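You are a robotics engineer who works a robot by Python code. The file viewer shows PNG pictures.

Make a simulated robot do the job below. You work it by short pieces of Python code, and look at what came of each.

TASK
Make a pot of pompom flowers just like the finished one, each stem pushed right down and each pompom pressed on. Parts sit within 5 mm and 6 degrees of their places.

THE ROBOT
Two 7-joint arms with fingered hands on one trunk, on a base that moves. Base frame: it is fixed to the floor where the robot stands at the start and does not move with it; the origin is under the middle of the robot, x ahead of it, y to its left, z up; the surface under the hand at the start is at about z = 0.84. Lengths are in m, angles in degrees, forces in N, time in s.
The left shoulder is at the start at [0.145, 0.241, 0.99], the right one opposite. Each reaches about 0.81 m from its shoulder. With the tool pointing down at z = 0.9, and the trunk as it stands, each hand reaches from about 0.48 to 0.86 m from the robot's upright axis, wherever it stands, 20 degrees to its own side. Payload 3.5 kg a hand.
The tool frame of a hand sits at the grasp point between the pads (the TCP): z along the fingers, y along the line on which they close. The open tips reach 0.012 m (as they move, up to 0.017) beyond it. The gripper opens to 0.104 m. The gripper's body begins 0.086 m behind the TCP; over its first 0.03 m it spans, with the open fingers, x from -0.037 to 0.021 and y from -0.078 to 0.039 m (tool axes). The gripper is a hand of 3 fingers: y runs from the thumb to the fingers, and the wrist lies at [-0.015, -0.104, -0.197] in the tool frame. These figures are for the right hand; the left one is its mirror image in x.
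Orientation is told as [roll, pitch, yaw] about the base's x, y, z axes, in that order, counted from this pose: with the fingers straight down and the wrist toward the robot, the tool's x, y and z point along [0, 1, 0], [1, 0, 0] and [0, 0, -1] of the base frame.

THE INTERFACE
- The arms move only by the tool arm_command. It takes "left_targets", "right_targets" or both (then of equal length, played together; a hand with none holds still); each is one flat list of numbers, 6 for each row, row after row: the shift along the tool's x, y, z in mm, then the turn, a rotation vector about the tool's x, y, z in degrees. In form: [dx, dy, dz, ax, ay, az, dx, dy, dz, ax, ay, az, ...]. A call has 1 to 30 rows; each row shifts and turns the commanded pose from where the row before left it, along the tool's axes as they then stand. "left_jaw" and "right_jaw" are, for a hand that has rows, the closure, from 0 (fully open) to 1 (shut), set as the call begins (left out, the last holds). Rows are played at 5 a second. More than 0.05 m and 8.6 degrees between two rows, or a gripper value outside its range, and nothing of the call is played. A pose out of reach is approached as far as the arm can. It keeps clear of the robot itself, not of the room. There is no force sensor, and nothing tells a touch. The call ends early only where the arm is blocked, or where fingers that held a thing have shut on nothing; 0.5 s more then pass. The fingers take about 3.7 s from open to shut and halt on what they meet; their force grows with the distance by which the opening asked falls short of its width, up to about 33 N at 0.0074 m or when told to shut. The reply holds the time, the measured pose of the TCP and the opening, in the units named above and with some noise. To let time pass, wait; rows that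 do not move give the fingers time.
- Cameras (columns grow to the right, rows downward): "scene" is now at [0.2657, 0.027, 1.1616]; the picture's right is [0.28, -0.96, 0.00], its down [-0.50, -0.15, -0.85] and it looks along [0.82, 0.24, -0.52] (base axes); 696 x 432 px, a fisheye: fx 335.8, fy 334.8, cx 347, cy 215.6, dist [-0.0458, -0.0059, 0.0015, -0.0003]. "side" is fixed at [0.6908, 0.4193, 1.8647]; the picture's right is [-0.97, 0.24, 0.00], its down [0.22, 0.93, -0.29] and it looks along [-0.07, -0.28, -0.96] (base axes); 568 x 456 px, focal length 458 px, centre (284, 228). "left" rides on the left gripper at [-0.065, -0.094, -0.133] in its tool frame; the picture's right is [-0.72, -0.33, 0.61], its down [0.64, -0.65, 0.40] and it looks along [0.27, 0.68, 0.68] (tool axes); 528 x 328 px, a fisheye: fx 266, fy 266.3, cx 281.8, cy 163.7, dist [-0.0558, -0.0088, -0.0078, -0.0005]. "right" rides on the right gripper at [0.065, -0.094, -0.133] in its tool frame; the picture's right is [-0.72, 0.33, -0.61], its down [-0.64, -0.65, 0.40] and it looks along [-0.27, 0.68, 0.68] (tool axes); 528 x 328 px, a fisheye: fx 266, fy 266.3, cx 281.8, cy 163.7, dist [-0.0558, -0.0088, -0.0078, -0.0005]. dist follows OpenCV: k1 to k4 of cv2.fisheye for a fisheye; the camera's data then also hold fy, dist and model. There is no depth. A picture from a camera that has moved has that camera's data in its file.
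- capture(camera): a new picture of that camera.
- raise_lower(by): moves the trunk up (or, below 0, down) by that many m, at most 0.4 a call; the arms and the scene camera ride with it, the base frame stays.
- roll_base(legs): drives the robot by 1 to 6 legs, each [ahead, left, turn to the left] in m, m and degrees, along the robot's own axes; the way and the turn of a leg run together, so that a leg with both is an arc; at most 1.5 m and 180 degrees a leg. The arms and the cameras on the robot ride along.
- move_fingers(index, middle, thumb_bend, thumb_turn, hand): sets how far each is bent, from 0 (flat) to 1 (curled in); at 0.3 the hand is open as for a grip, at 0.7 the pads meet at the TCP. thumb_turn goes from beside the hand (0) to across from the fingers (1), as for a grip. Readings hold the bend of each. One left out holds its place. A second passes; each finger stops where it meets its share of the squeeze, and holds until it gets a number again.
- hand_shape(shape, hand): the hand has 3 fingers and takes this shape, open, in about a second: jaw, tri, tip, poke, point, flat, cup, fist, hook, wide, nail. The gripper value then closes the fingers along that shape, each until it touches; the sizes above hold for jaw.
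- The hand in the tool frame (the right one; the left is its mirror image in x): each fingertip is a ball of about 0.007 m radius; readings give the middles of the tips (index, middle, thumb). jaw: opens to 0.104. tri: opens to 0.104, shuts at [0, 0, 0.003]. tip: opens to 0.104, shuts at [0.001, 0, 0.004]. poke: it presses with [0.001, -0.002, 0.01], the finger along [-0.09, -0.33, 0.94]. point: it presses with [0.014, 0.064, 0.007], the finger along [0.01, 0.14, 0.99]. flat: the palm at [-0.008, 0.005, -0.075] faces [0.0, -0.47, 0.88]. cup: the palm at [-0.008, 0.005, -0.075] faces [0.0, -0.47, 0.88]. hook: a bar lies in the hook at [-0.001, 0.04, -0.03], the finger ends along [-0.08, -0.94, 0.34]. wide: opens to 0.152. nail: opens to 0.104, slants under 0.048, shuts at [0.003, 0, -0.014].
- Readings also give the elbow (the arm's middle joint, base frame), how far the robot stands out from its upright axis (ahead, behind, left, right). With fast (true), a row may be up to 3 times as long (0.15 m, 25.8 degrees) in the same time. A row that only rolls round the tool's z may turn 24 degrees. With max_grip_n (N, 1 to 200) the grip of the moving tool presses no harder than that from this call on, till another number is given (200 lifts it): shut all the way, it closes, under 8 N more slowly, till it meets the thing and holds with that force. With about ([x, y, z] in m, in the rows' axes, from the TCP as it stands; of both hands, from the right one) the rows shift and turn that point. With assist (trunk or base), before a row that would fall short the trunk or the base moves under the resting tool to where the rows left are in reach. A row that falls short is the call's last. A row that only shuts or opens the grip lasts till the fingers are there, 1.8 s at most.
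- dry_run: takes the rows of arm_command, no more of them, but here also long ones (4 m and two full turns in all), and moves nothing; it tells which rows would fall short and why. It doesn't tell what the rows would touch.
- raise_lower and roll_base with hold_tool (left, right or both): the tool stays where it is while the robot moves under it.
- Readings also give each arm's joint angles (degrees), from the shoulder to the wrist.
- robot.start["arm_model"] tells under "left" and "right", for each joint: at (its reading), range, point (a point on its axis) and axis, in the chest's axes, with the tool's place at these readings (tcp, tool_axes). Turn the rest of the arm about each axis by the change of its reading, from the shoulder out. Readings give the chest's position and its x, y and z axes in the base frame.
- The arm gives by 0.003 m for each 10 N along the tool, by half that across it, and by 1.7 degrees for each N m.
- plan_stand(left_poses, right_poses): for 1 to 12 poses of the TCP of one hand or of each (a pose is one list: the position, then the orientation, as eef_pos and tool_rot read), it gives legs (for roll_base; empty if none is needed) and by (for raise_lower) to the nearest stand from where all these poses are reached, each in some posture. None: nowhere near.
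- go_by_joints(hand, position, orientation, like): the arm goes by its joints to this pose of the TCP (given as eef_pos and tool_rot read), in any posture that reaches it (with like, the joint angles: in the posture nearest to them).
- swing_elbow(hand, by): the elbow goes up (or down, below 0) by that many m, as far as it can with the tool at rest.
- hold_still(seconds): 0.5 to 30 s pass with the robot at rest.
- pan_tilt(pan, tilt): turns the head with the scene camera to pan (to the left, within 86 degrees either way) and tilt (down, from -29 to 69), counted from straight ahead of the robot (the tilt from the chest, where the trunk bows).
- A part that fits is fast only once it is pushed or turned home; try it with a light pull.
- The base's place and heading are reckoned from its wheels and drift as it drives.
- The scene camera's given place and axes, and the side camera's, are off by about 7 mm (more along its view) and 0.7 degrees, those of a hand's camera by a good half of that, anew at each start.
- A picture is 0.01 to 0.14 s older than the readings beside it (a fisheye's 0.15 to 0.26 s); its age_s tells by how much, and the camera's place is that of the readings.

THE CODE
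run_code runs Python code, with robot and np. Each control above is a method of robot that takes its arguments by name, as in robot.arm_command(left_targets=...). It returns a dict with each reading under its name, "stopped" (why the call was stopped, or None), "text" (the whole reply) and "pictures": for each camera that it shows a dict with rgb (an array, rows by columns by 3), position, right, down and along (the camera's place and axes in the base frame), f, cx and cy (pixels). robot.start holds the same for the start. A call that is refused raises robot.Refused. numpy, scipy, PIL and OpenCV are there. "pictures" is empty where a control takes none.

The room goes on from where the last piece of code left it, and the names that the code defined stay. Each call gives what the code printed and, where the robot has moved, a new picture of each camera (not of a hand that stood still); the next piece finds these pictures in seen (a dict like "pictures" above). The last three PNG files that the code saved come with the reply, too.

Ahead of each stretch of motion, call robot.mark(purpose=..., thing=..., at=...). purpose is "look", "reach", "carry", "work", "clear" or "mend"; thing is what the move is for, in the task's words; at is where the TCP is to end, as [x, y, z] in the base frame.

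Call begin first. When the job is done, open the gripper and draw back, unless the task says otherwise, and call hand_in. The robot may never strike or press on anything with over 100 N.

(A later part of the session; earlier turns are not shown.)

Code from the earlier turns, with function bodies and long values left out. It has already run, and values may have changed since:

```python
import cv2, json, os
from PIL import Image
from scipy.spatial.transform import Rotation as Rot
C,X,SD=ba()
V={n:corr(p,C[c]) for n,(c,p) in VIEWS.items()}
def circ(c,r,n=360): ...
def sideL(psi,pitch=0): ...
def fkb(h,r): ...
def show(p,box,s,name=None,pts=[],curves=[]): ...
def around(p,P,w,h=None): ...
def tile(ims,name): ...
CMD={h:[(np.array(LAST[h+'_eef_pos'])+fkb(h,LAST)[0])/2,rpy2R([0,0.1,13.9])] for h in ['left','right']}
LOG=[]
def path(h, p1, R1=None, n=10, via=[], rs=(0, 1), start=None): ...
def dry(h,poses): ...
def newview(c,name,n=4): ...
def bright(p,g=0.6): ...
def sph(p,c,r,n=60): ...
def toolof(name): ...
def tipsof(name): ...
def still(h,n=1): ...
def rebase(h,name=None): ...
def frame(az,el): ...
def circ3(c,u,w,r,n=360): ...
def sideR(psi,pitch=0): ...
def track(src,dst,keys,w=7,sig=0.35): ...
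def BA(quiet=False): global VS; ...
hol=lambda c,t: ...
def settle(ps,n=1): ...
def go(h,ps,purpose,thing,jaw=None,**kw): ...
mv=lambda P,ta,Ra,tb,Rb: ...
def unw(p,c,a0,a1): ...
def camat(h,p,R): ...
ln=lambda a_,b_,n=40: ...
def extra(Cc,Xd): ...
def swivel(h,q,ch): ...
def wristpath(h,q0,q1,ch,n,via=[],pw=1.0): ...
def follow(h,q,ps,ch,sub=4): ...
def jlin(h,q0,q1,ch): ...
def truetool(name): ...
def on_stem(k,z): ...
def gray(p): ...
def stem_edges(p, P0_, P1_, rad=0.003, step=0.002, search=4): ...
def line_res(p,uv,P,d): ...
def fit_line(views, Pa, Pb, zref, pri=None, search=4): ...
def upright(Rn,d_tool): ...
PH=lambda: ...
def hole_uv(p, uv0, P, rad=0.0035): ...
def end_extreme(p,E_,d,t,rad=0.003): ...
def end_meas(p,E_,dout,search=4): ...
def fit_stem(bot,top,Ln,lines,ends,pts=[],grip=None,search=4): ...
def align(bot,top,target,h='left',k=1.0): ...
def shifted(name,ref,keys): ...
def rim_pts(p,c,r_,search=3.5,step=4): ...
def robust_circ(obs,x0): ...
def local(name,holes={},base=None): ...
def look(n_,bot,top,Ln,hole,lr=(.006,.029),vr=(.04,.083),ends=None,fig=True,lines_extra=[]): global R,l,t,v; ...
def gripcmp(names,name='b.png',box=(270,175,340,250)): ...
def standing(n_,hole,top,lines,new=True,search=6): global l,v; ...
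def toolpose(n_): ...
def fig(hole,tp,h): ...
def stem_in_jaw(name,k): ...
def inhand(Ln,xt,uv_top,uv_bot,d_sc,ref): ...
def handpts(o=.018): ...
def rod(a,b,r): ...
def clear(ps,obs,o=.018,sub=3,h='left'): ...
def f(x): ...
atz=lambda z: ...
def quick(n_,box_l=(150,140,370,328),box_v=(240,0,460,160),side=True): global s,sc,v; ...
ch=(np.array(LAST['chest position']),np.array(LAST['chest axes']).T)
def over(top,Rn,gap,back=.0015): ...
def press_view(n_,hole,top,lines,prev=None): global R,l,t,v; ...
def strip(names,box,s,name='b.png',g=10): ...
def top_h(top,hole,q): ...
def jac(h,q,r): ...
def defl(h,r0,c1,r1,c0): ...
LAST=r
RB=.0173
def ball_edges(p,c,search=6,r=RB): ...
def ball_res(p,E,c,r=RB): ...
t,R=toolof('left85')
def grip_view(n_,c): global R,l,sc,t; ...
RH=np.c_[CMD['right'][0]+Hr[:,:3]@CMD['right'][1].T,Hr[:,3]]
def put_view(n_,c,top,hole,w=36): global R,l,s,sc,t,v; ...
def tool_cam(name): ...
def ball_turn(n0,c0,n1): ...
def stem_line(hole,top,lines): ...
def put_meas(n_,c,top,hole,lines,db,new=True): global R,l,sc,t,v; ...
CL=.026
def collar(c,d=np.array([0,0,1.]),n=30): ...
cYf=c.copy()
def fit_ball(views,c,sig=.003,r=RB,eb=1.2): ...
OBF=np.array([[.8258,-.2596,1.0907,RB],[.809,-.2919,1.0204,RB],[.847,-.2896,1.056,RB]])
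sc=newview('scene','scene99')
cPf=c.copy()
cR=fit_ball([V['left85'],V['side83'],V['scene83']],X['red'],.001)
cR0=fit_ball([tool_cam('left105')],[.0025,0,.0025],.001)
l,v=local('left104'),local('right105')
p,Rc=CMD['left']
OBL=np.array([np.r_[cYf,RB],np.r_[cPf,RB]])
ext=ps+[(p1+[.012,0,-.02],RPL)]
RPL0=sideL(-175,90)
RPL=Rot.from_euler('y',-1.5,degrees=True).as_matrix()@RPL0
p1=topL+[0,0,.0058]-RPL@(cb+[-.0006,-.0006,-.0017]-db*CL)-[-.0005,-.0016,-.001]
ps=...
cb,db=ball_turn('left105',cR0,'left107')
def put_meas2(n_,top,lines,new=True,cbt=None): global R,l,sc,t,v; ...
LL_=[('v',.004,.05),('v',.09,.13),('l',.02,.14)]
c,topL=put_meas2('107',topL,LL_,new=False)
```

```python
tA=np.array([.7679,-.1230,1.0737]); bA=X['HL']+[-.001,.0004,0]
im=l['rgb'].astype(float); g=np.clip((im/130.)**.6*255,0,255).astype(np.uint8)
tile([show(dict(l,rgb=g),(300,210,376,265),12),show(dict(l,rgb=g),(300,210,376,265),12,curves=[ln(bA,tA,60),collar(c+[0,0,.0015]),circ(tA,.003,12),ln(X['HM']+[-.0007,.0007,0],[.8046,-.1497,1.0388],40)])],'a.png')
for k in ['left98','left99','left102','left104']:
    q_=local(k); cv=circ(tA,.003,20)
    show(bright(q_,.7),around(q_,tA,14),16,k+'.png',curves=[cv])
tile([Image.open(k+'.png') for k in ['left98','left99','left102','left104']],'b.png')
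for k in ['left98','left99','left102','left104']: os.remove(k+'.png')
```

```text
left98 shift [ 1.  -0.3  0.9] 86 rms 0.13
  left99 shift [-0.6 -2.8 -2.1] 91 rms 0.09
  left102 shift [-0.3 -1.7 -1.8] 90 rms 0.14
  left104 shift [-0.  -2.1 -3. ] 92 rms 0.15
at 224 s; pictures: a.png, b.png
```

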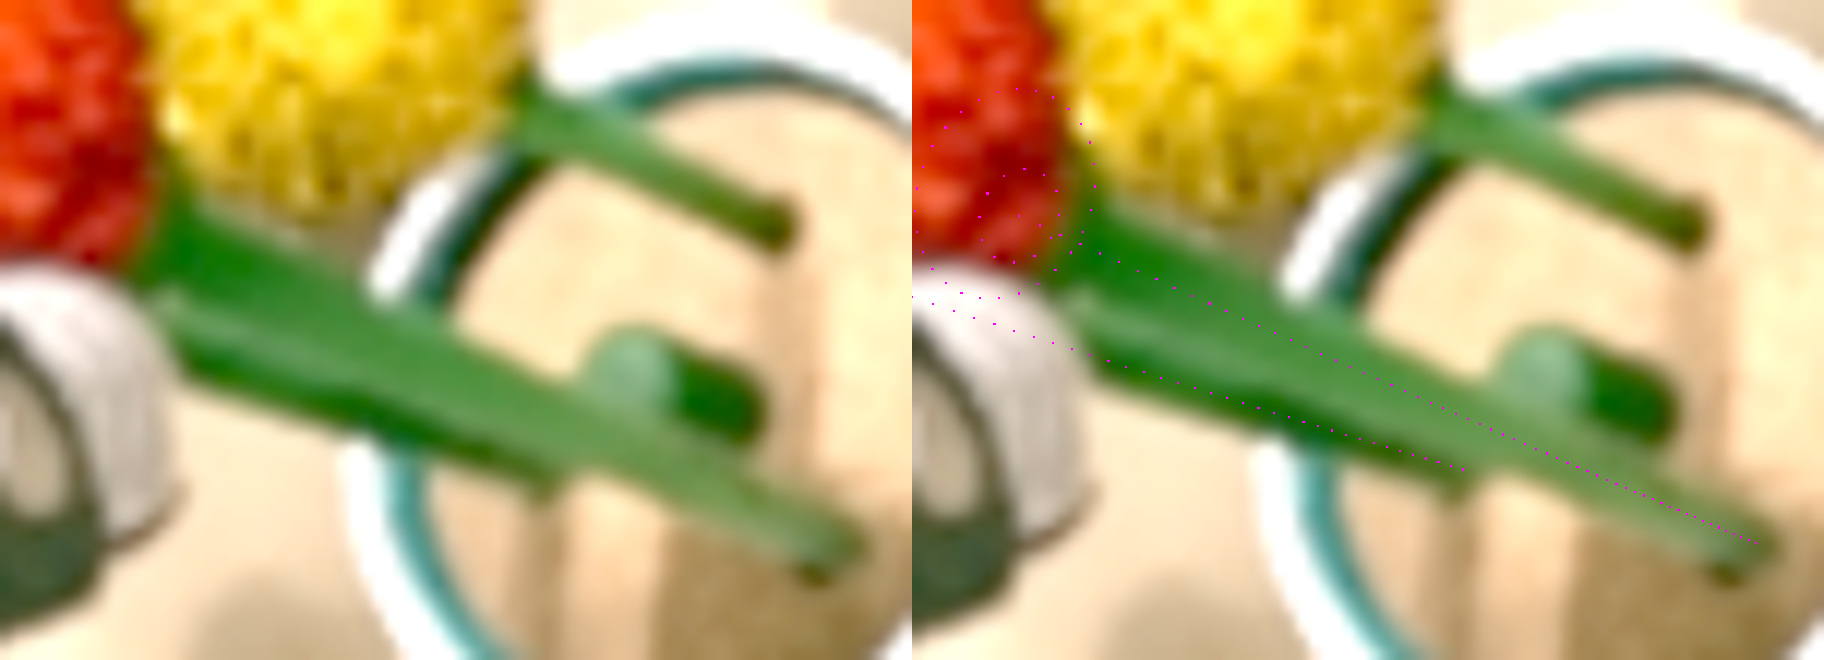

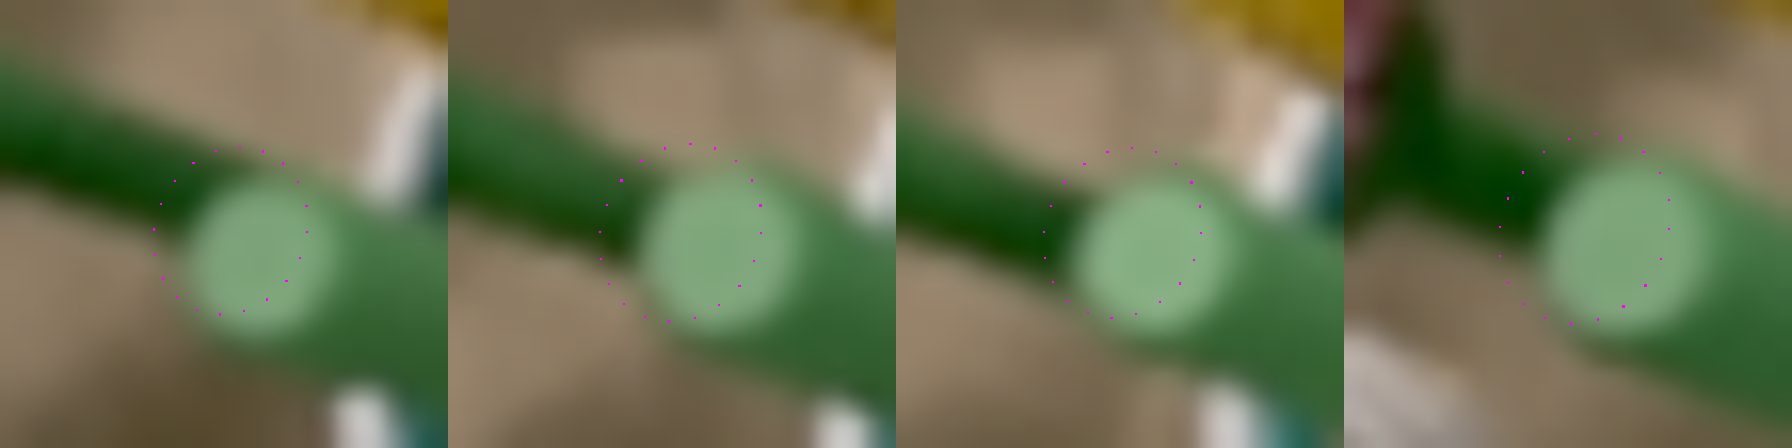

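```python
p,Rc=CMD['left']; dlt=np.array([-.0003,.0005,-.0095])
r=go('left',settle(path('left',p+dlt,Rc,5,via=[p+dlt*[1,1,.2]]),1),'carry','red pompom')
LL_=[('v',.014,.05),('v',.09,.13),('l',.12,.15)]
c,tp=put_meas2('108',tA,LL_)
strip(['left107','left108'],(245,175,365,275),7,'b.png'); strip(['right107','right108'],(340,0,410,50),12,'c.png')
```

```text
t 225.7 left stopped=None cmd [ 0.7652 -0.1204  1.0969] | eef-cmd [ 0.8  0.1 -0.2] fk-cmd [ 0.1 -0.1  0.6]
   rot err [0.02 0.1  0.  ] open 0.0286 q [103.3, 5.7, -84.5, 67.3, 115.5, -67.7, -40.0] elbow [0.5623, 0.171, 1.2518] chest [0.3084, -0.1403, 1.2189]
   tips [[-0.0059, 0.0198, 0.0042], [0.0109, 0.0197, 0.0039], [-0.0002, -0.0219, 0.0031]]
left108 cam-cmd [-0.5  0.4 -1.8]
right108 cam-cmd [0.7 1.7 0.1]
  left108 shift [ 0.6 -1.5 -1.2] 102 rms 0.21
  right108 shift [-0.8 -0.9  0.7] 80 rms 0.15
top [ 0.7696 -0.1209  1.0737] tilt [-3.2  1.1] foot [-1.1  0.4  0. ] [23, 26, 4]
  ball [ 0.7667 -0.1218  1.0934] edge bias [-0.28] [(52, 0.92)]
ball in hand [1.6 0.2 0.6] ball-top [-2.9 -0.9 19.7] collar-top [-3.  -0.9 -6.3] tilt [ 0.3 -0.1] hand-cmd [-0.1 -1.4 -2.9]
at 226 s; pictures: scene, left, side, a.png, b.png, c.png
```

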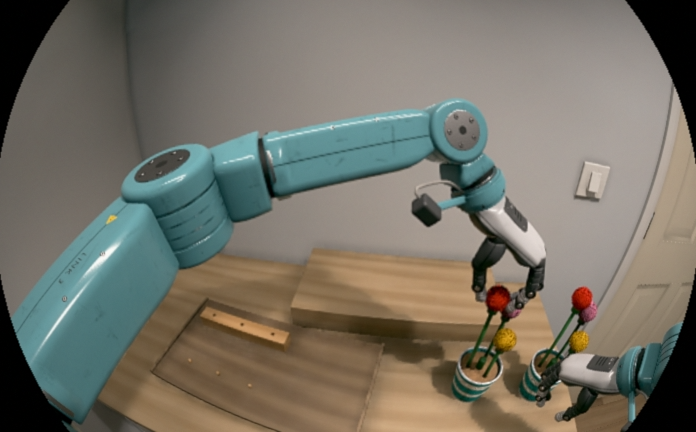

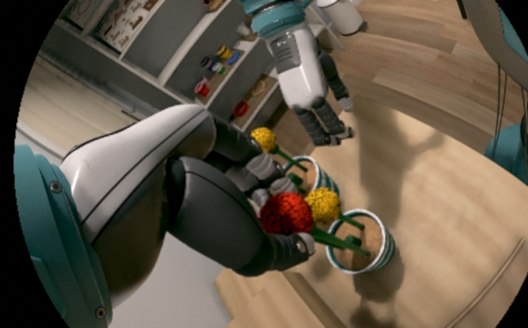

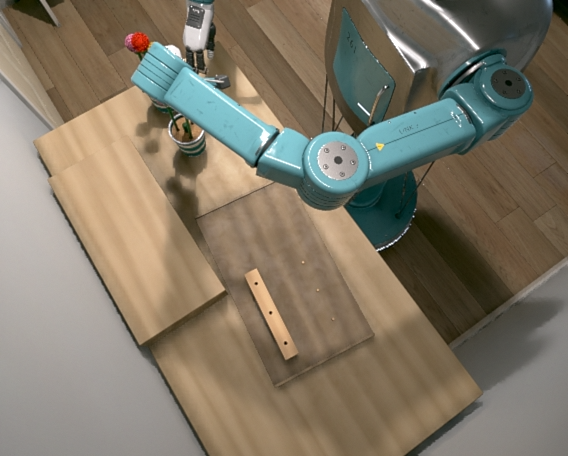

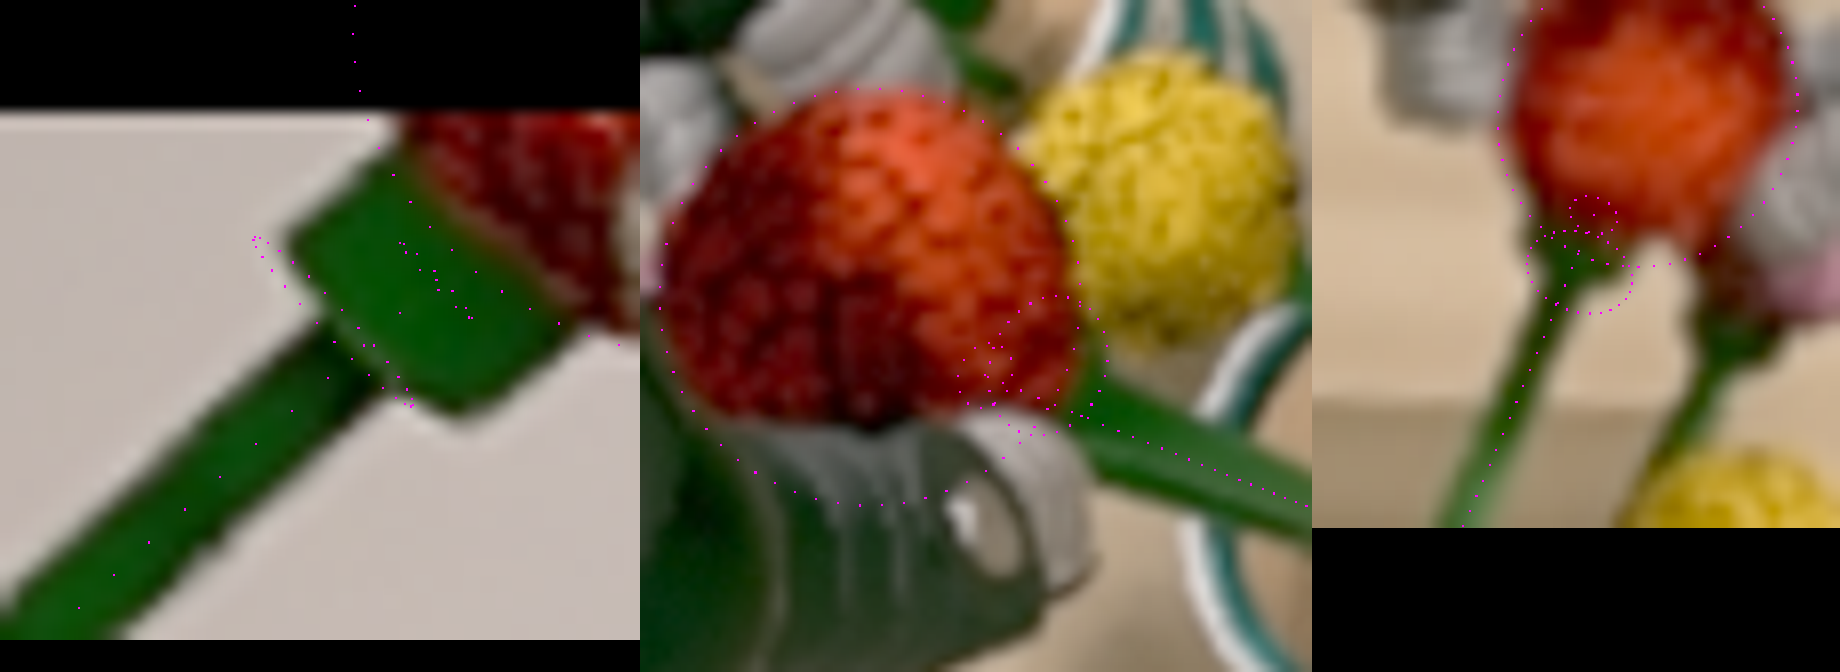

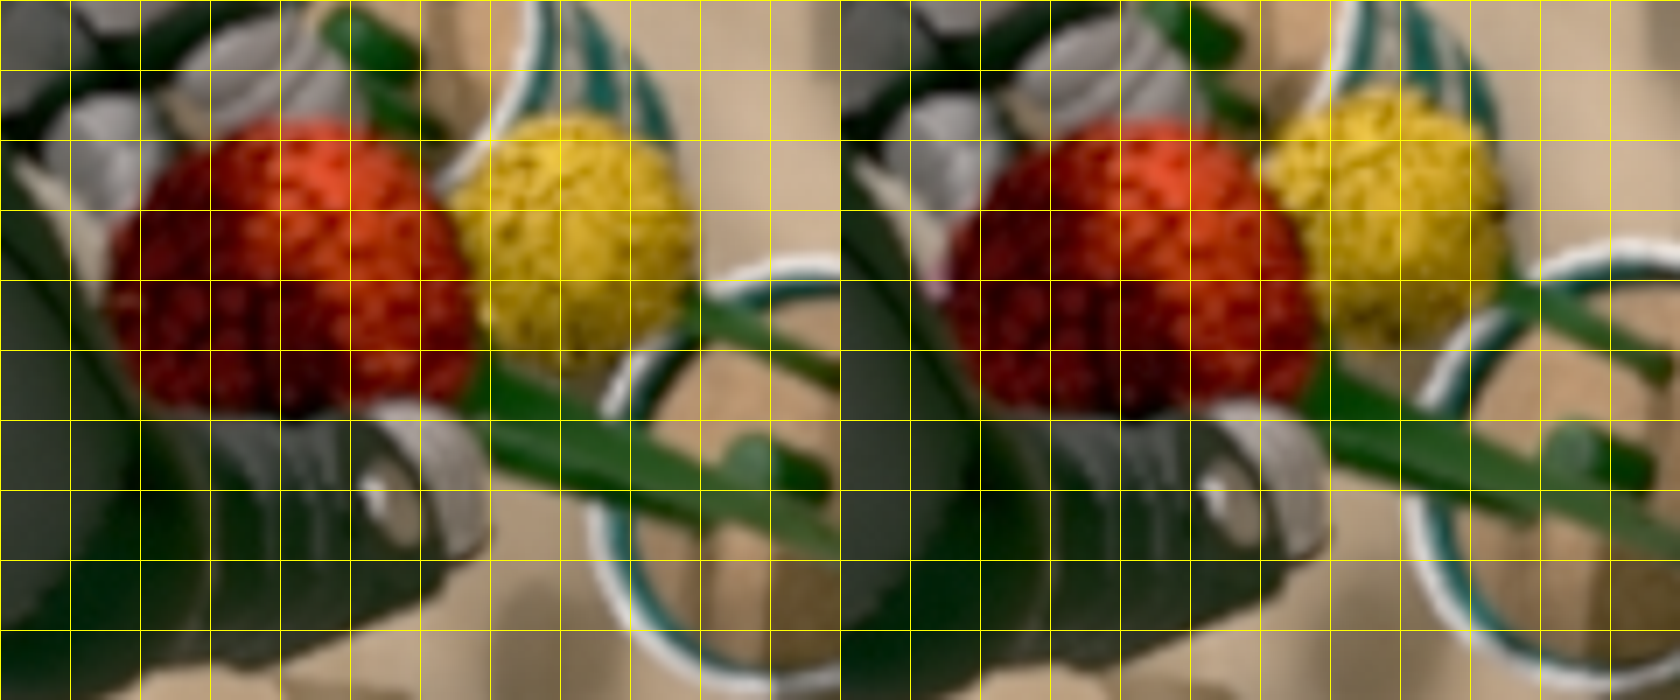

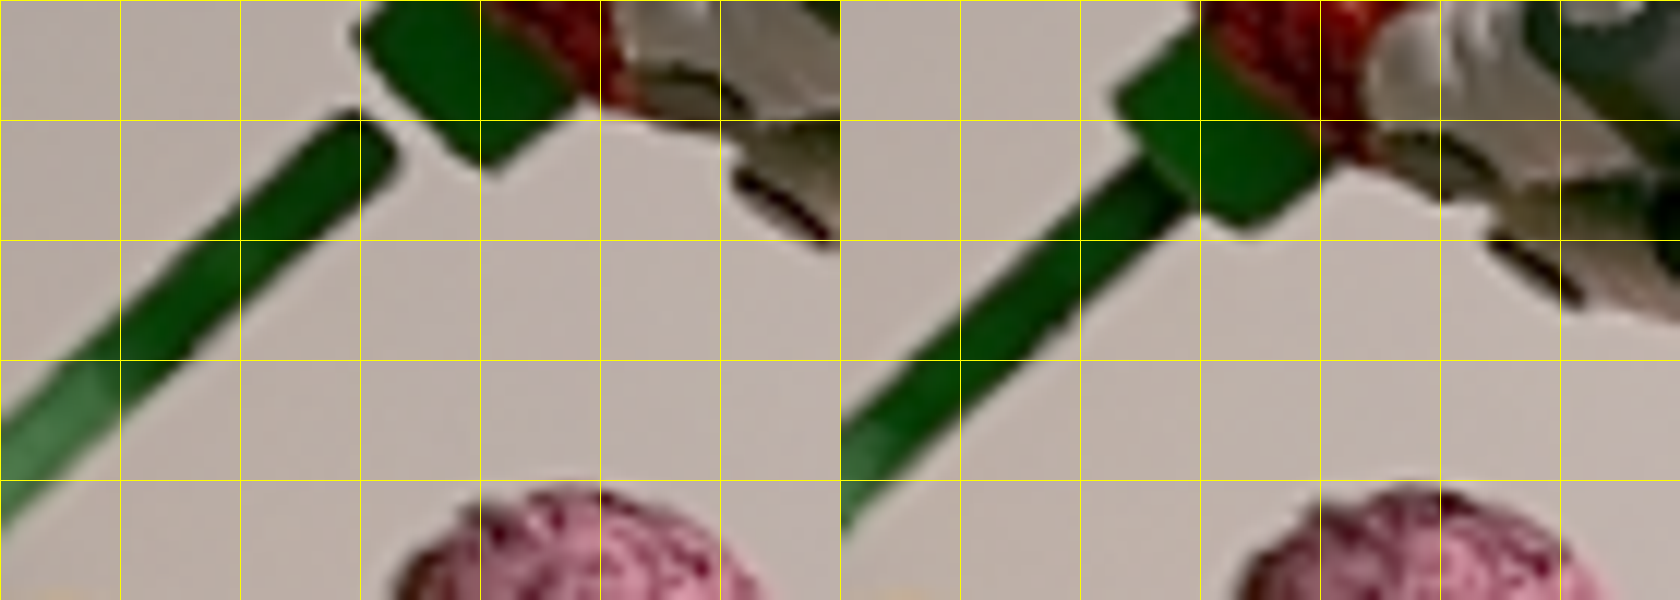

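```python
p,Rc=CMD['left']; dlt=np.array([.0108,-.0021,-.003]); db=np.array([0,-.01,-1.])
r=go('left',settle(path('left',p+dlt,RPL0,4),1),'carry','red pompom')
LL_=[('v',.014,.04),('v',.10,.14),('l',.02,.15)]
c,tp=put_meas2('109',[.7792,-.1245,1.0738],LL_)
strip(['left108','left109'],(245,175,365,275),7,'b.png'); strip(['right108','right109'],(300,0,420,100),7,'c.png')
```

```text
t 226.9 left stopped=None cmd [ 0.776  -0.1225  1.0939] | eef-cmd [ 0.3 -0.2 -1.1] fk-cmd [-0.9  0.4  0.1]
   rot err [-0.07 -0.31 -0.1 ] open 0.0287 q [102.6, 2.9, -84.0, 61.2, 116.4, -70.0, -42.9] elbow [0.5664, 0.1585, 1.2465] chest [0.3084, -0.1403, 1.2189]
   tips [[-0.0059, 0.0198, 0.0042], [0.0109, 0.0197, 0.0039], [-0.0002, -0.0219, 0.0031]]
left109 cam-cmd [-0.3  0.1 -1.6]
right109 cam-cmd [0.6 1.8 0.1]
  left109 shift [-2.  -1.8 -2.7] 107 rms 0.23
  right109 shift [-0.7 -1.   0.7] 82 rms 0.14
top [ 0.7775 -0.1235  1.0738] tilt [-0.7  0.5] foot [ 0.1 -0.3  0. ] [17, 20, 17]
  ball [ 0.776  -0.1242  1.0894] edge bias [-0.2] [(52, 0.87)]
ball in hand [1.7 0.1 0.6] ball-top [-1.5 -0.8 15.6] collar-top [ -1.4  -1.  -10.4] tilt [-0.3  0.6] hand-cmd [-1.7 -1.8 -3.9]
at 227 s; pictures: scene, left, side, a.png, b.png, c.png
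```

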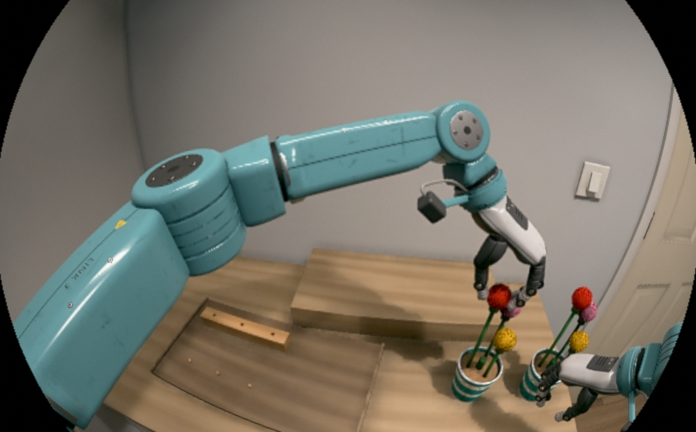

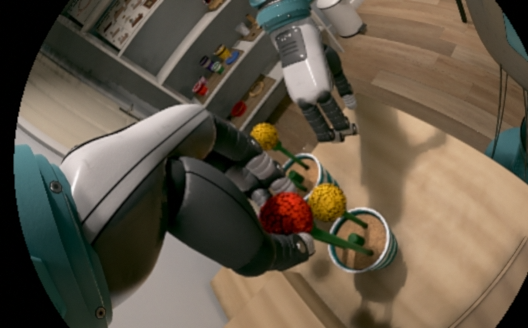

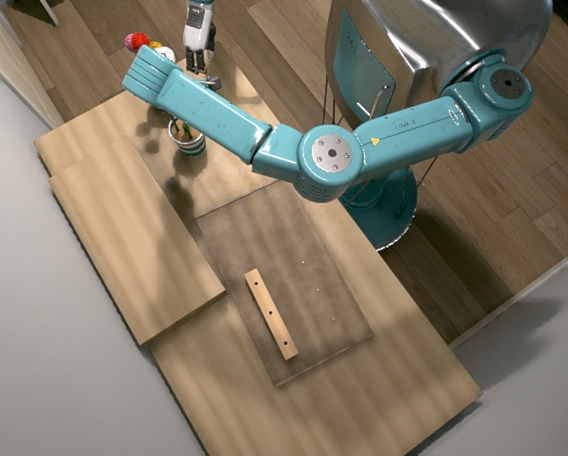

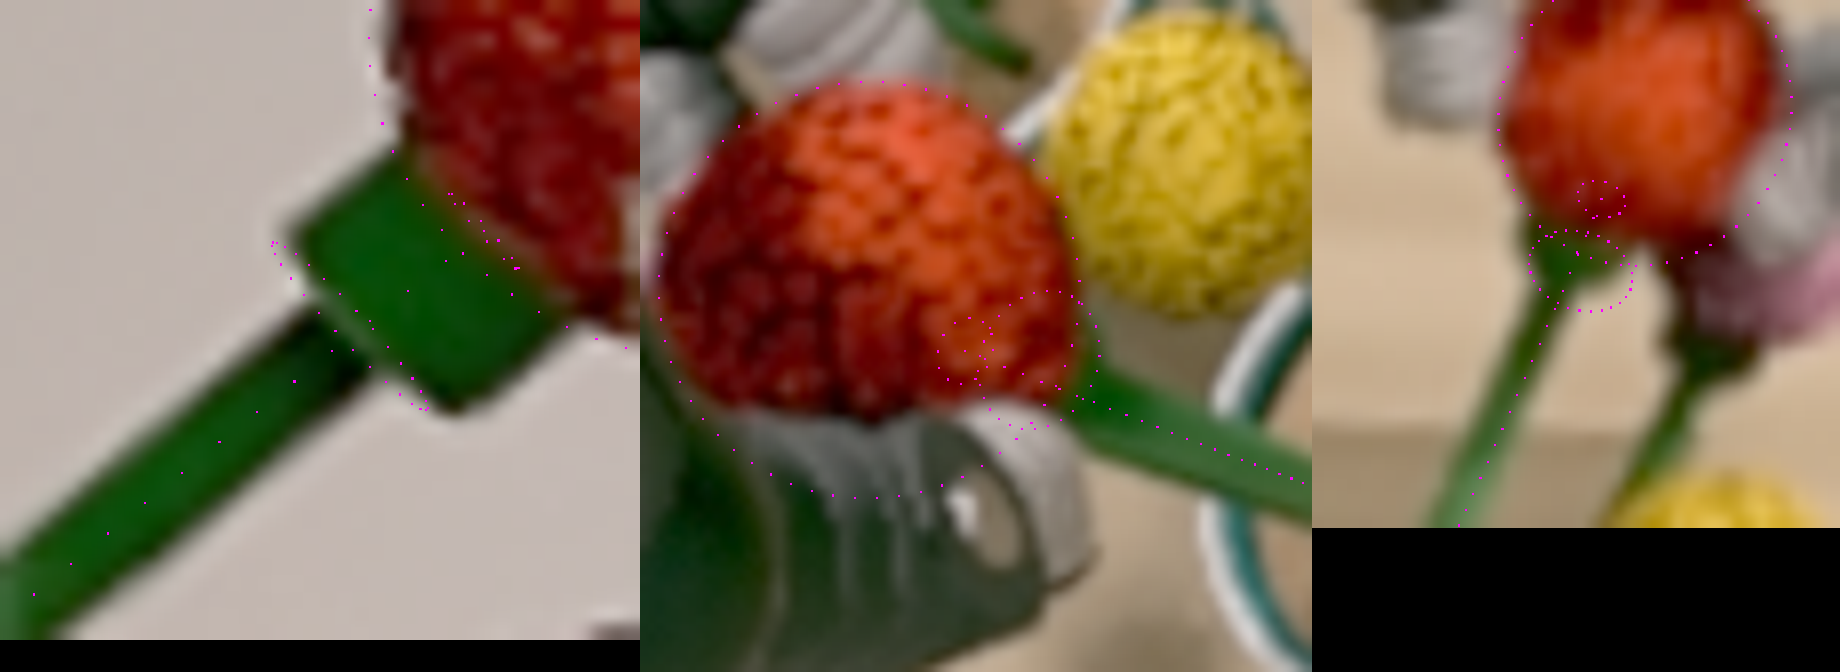

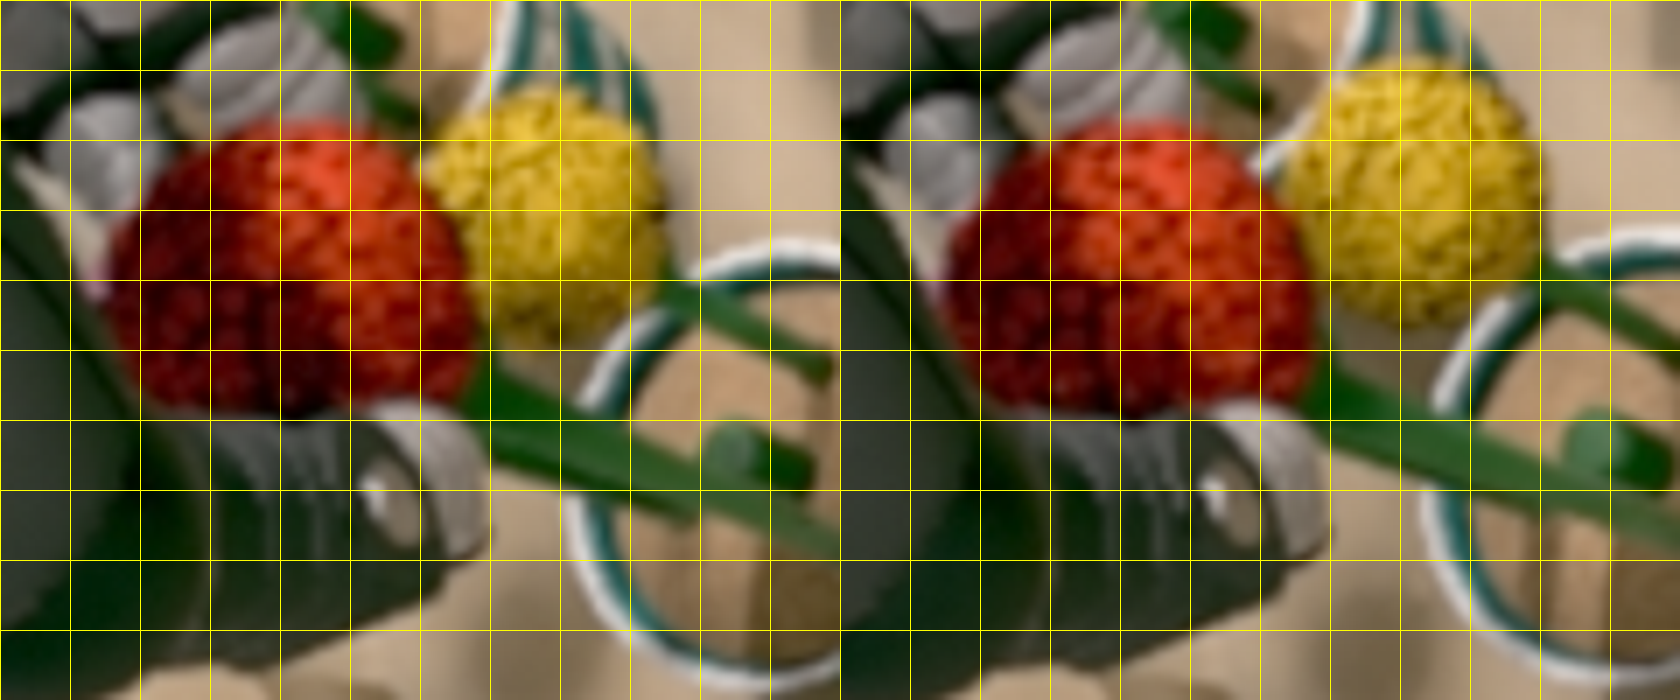

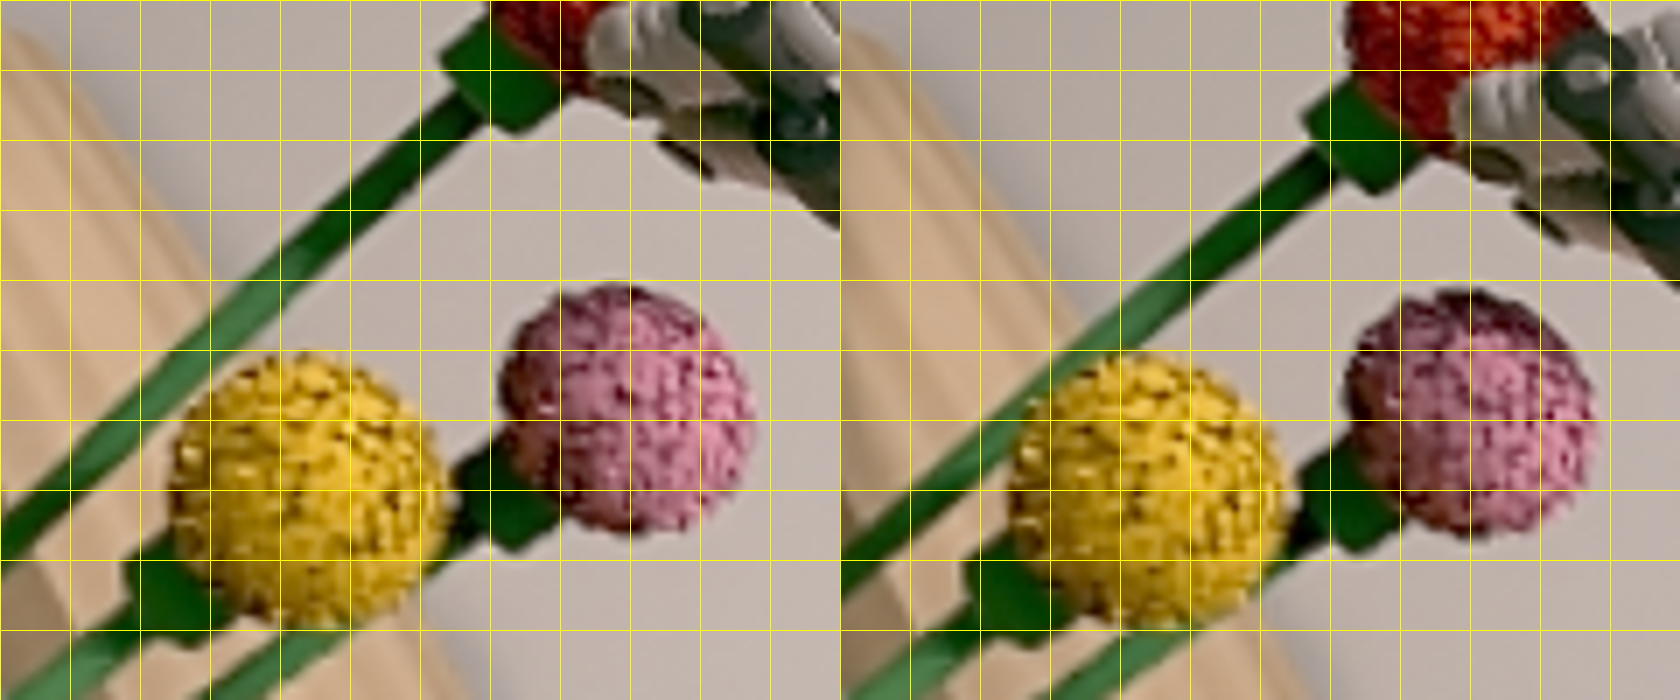

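```python
import inspect
p0=CMD['left'][0].copy()
pP=p0+np.array([.0016,-.0011,-.0066])
r=go('left',settle(path('left',pP,n=5,via=[p0+[.0016,-.0011,-.001]]),2),'work','red pompom',jaw=1.0,max_grip_n=11)
defl('left',LOG[-2][2],LOG[-1][1],LOG[-1][2],LOG[-2][1])
c,tp=put_meas2('110',[.7792,-.1245,1.0738],LL_)
print(c,tp)
```

```text
t 228.4 left stopped=None cmd [ 0.7776 -0.1236  1.0873] | eef-cmd [-0.3 -1.9  2.4] fk-cmd [-1.5 -0.4  1.5]
   rot err [-0.16 -0.42  0.  ] open 0.0278 q [102.2, 2.5, -84.0, 60.8, 116.1, -69.7, -43.1] elbow [0.5681, 0.1538, 1.2489] chest [0.3081, -0.1399, 1.2167]
   tips [[-0.0062, 0.0183, 0.0033], [0.0107, 0.0196, 0.003], [-0.0002, -0.0219, 0.0031]]
left 228.4 dq [ 0.24 -0.1   0.29 -0.   -0.02 -0.17  0.24] 
   torque per 10N [ 4.38  0.34  3.55 -0.2   0.78  0.69  0.09] fk-cmd [-1.5 -0.4  1.5] chest d [-0.3  0.4 -2.2] chest rot [ 0.   -0.03 -0.  ]
left110 cam-cmd [-2.7  0.4  1.6]
right110 cam-cmd [0.2 1.7 0.1]
  left110 shift [ 0.6 -1.9 -2.5] 110 rms 0.23
  right110 shift [-0.9 -1.1  1. ] 79 rms 0.26
top [ 0.7793 -0.125   1.0738] tilt [-0.2  0. ] foot [ 0.7 -0.6  0. ] [17, 20, 16]
  ball [ 0.7782 -0.1258  1.0869] edge bias [-0.44] [(52, 1.0)]
ball in hand [1.8 0.5 0.2] ball-top [-1.1 -0.8 13.1] collar-top [ -0.9  -1.1 -12.9] tilt [-0.4  0.7] hand-cmd [-1.3 -1.8 -0.2]
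[ 0.7781915  -0.12577686  1.086884  ] [ 0.77931155 -0.12496147  1.0738    ]
at 228 s; pictures: scene, side, a.png
```

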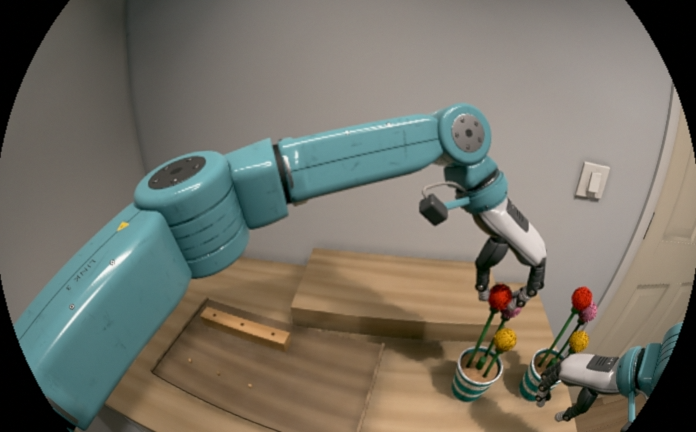

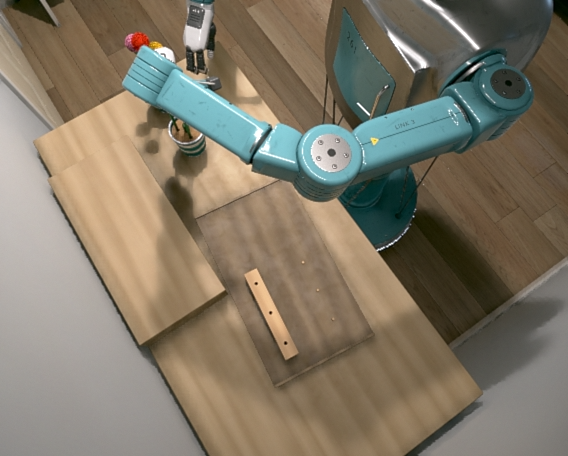

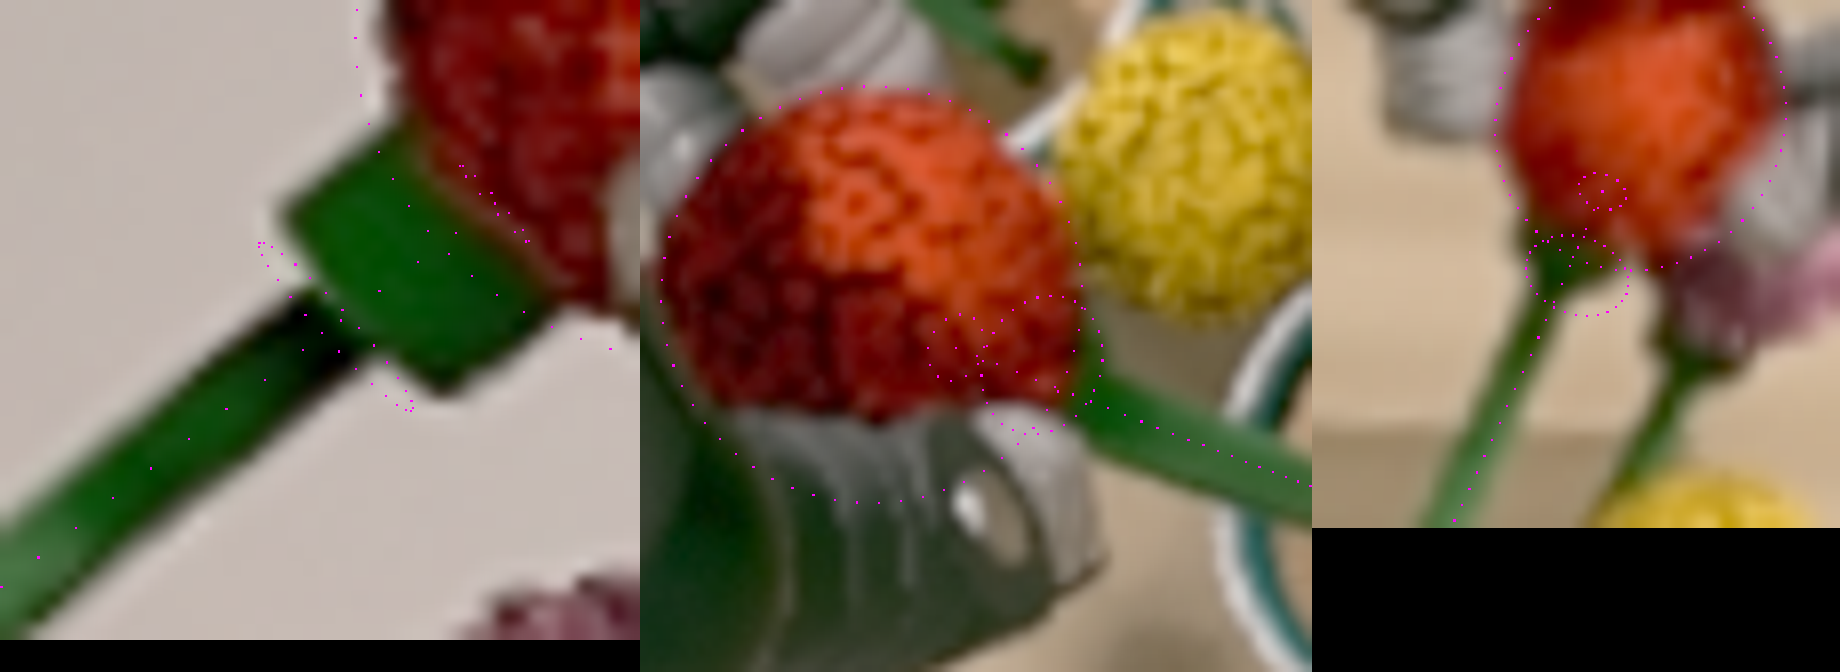

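```python
for h,cm,r_ in LOG[-28:]:
    if h=='left':
        print(r_['clock'],cm[0].round(4),'fk-cmd',((fkb(h,r_)[0]-cm[0])*1e3).round(1),'open',r_['left_opening'])
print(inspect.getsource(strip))
strip(['right108','right109','right110'],(350,0,430,60),8,'b.png',.6)
```

```text
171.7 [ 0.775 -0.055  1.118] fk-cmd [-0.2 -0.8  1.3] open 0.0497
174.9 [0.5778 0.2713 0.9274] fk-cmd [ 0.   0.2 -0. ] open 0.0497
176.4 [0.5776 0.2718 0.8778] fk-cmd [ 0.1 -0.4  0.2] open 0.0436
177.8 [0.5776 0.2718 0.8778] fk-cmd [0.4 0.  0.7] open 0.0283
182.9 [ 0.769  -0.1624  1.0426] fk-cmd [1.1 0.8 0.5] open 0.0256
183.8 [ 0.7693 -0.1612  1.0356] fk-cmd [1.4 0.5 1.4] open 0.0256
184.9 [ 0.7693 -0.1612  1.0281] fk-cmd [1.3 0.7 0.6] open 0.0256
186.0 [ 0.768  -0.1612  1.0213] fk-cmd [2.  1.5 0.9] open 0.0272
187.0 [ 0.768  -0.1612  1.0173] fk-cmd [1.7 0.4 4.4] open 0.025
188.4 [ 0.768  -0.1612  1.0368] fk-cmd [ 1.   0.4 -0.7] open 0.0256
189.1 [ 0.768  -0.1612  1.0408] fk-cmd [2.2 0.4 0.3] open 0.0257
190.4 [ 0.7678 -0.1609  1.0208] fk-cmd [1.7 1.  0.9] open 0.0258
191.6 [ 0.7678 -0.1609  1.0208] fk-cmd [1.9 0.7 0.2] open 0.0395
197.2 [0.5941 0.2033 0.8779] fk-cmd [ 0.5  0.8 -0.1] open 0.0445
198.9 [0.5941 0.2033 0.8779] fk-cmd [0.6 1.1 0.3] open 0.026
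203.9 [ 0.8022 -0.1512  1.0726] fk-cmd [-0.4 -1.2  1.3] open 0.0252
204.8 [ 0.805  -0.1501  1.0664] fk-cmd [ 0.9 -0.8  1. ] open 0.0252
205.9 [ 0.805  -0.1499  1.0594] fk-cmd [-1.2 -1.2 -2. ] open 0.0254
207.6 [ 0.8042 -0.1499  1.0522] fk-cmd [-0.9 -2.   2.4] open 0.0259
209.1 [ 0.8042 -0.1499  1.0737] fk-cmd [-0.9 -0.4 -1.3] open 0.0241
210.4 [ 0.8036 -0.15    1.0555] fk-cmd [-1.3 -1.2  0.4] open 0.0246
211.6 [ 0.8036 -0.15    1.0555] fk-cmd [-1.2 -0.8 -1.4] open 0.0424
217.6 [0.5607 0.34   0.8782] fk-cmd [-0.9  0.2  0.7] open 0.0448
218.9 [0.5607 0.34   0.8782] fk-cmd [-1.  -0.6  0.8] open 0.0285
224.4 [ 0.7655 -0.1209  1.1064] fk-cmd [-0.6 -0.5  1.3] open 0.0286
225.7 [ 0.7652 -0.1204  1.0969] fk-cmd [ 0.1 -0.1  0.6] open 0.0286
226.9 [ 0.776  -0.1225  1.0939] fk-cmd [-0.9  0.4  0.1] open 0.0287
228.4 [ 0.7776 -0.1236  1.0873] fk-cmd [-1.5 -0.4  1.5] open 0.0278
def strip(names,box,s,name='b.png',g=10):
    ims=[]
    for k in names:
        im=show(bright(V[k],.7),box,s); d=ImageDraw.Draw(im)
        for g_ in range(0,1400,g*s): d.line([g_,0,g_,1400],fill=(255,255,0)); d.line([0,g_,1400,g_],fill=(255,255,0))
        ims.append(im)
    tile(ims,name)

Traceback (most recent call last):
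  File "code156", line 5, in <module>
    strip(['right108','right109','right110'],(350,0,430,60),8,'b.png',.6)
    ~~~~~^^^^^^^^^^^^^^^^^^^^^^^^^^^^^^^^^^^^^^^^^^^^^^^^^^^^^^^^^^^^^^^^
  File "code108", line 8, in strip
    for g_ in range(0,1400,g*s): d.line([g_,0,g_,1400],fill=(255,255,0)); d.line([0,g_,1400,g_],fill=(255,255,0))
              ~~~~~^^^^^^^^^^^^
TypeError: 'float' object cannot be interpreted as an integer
at 228 s; pictures: none, as the robot has not moved
```

```python
for n_ in ['109','110']:
    c,tp=put_meas2(n_,[.7792,-.1245,1.0738],LL_,new=False)
v=local('right110')
print(around(v,np.array([.7792,-.1245,1.063]),30))
strip(['right109','right110'],around(v,np.array([.7792,-.1245,1.063]),30),12,'b.png',5)
```

```text
left109 shift [-2.  -1.8 -2.7] 107 rms 0.23
  right109 shift [-0.7 -1.   0.7] 82 rms 0.14
top [ 0.7775 -0.1235  1.0738] tilt [-0.7  0.5] foot [ 0.1 -0.3  0. ] [17, 20, 17]
  ball [ 0.776  -0.1242  1.0894] edge bias [-0.2] [(52, 0.87)]
ball in hand [1.7 0.1 0.6] ball-top [-1.5 -0.8 15.6] collar-top [ -1.4  -1.  -10.4] tilt [-0.3  0.6] hand-cmd [-3.3 -0.7  2.7]
  left110 shift [ 0.6 -1.9 -2.5] 110 rms 0.23
  right110 shift [-0.9 -1.1  1. ] 79 rms 0.26
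top [ 0.7793 -0.125   1.0738] tilt [-0.2  0. ] foot [ 0.7 -0.6  0. ] [17, 20, 16]
  ball [ 0.7782 -0.1258  1.0869] edge bias [-0.44] [(52, 1.0)]
ball in hand [1.8 0.5 0.2] ball-top [-1.1 -0.8 13.1] collar-top [ -0.9  -1.1 -12.9] tilt [-0.4  0.7] hand-cmd [-1.3 -1.8 -0.2]
  right110 shift [-0.9 -1.1  1. ] 79 rms 0.26
[341, -6, 401, 54]
at 228 s; pictures: a.png, b.png
```

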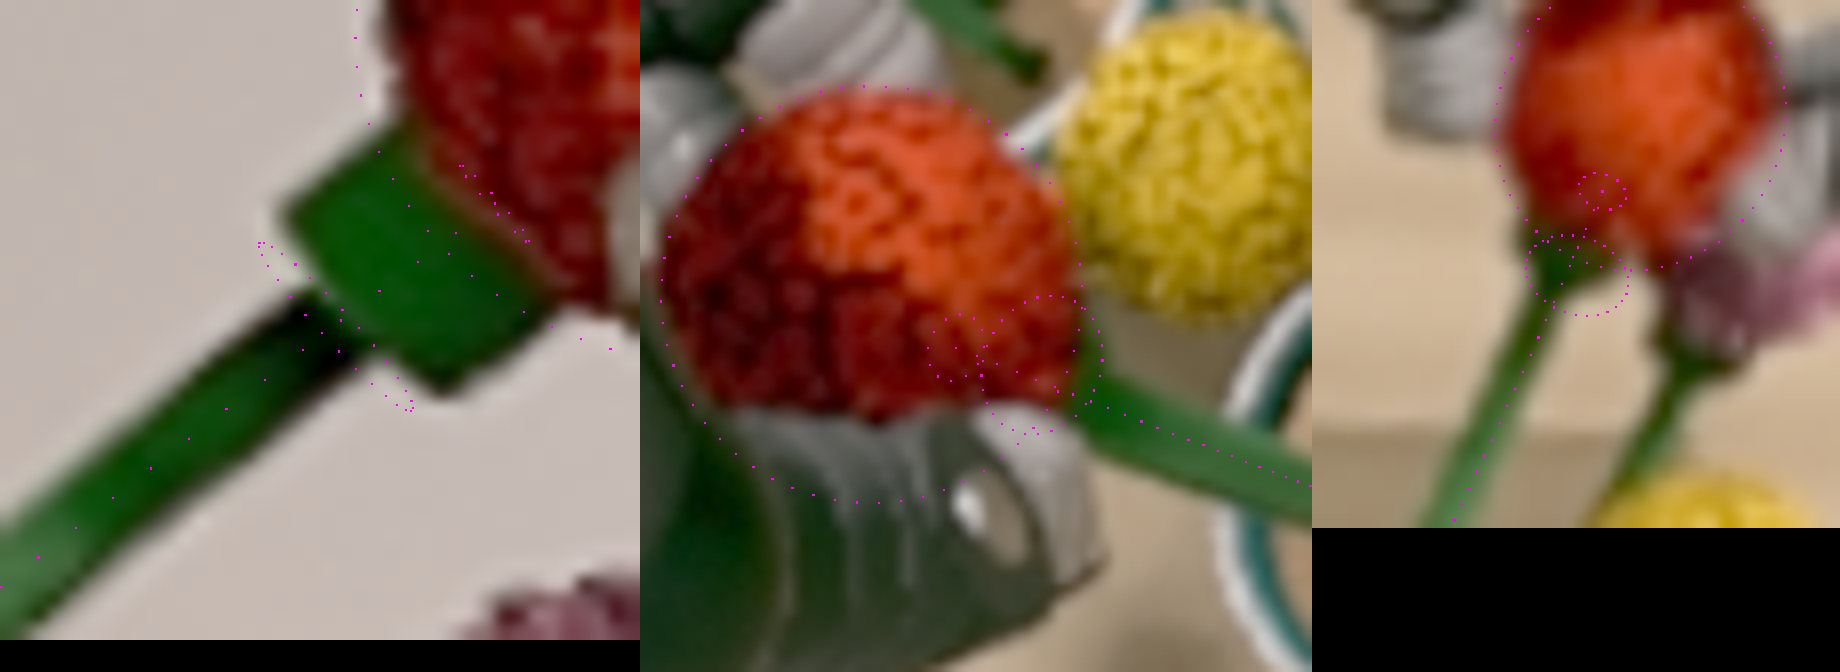

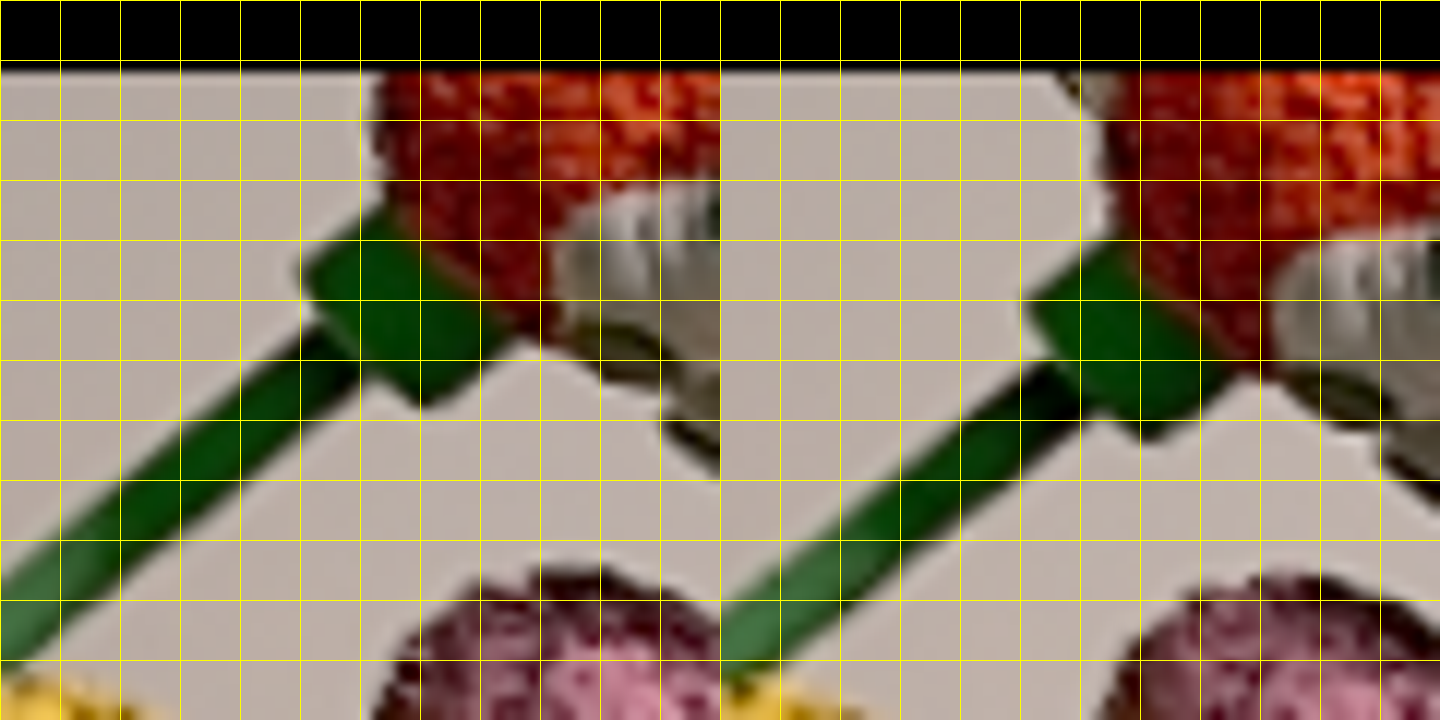

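```python
r=go('left',settle(path('left',pP+[0,0,.0215],n=5),1),'work','red pompom',jaw=1.0,max_grip_n=6)
c,tp=put_meas2('111',[.7792,-.1245,1.0738],LL_)
v=local('right111')
strip(['right110','right111'],[341,-6,411,54],12,'b.png',5)
```

```text
t 229.8 left stopped=None cmd [ 0.7776 -0.1236  1.1088] | eef-cmd [1.3 0.3 0. ] fk-cmd [-0.6  0.7 -0.5]
   rot err [-0.07 -0.41 -0.1 ] open 0.0269 q [104.7, 2.1, -84.3, 59.3, 118.4, -71.0, -43.4] elbow [0.566, 0.1501, 1.2563] chest [0.3084, -0.14, 1.217]
   tips [[-0.0065, 0.0196, 0.004], [0.0105, 0.0201, 0.0028], [-0.0002, -0.0219, 0.0031]]
left111 cam-cmd [-1.1  0.2 -0.2]
right111 cam-cmd [0.5 1.6 0.2]
  left111 shift [-0.1 -1.4 -5.1] 104 rms 0.17
  right111 shift [-0.9 -1.   1. ] 81 rms 0.21
top [ 0.7808 -0.1233  1.0738] tilt [0.3 0.5] foot [ 0.8 -0.   0. ] [17, 20, 29]
  ball [ 0.7788 -0.1247  1.1034] edge bias [-0.25] [(52, 0.76)]
ball in hand [ 1.9 -0.1  0.6] ball-top [-2.  -1.4 29.6] collar-top [-1.9 -1.7  3.6] tilt [-0.3  0.6] hand-cmd [-0.7 -1.4 -4.8]
  right111 shift [-0.9 -1.   1. ] 81 rms 0.21
at 230 s; pictures: scene, left, side, a.png, b.png
```

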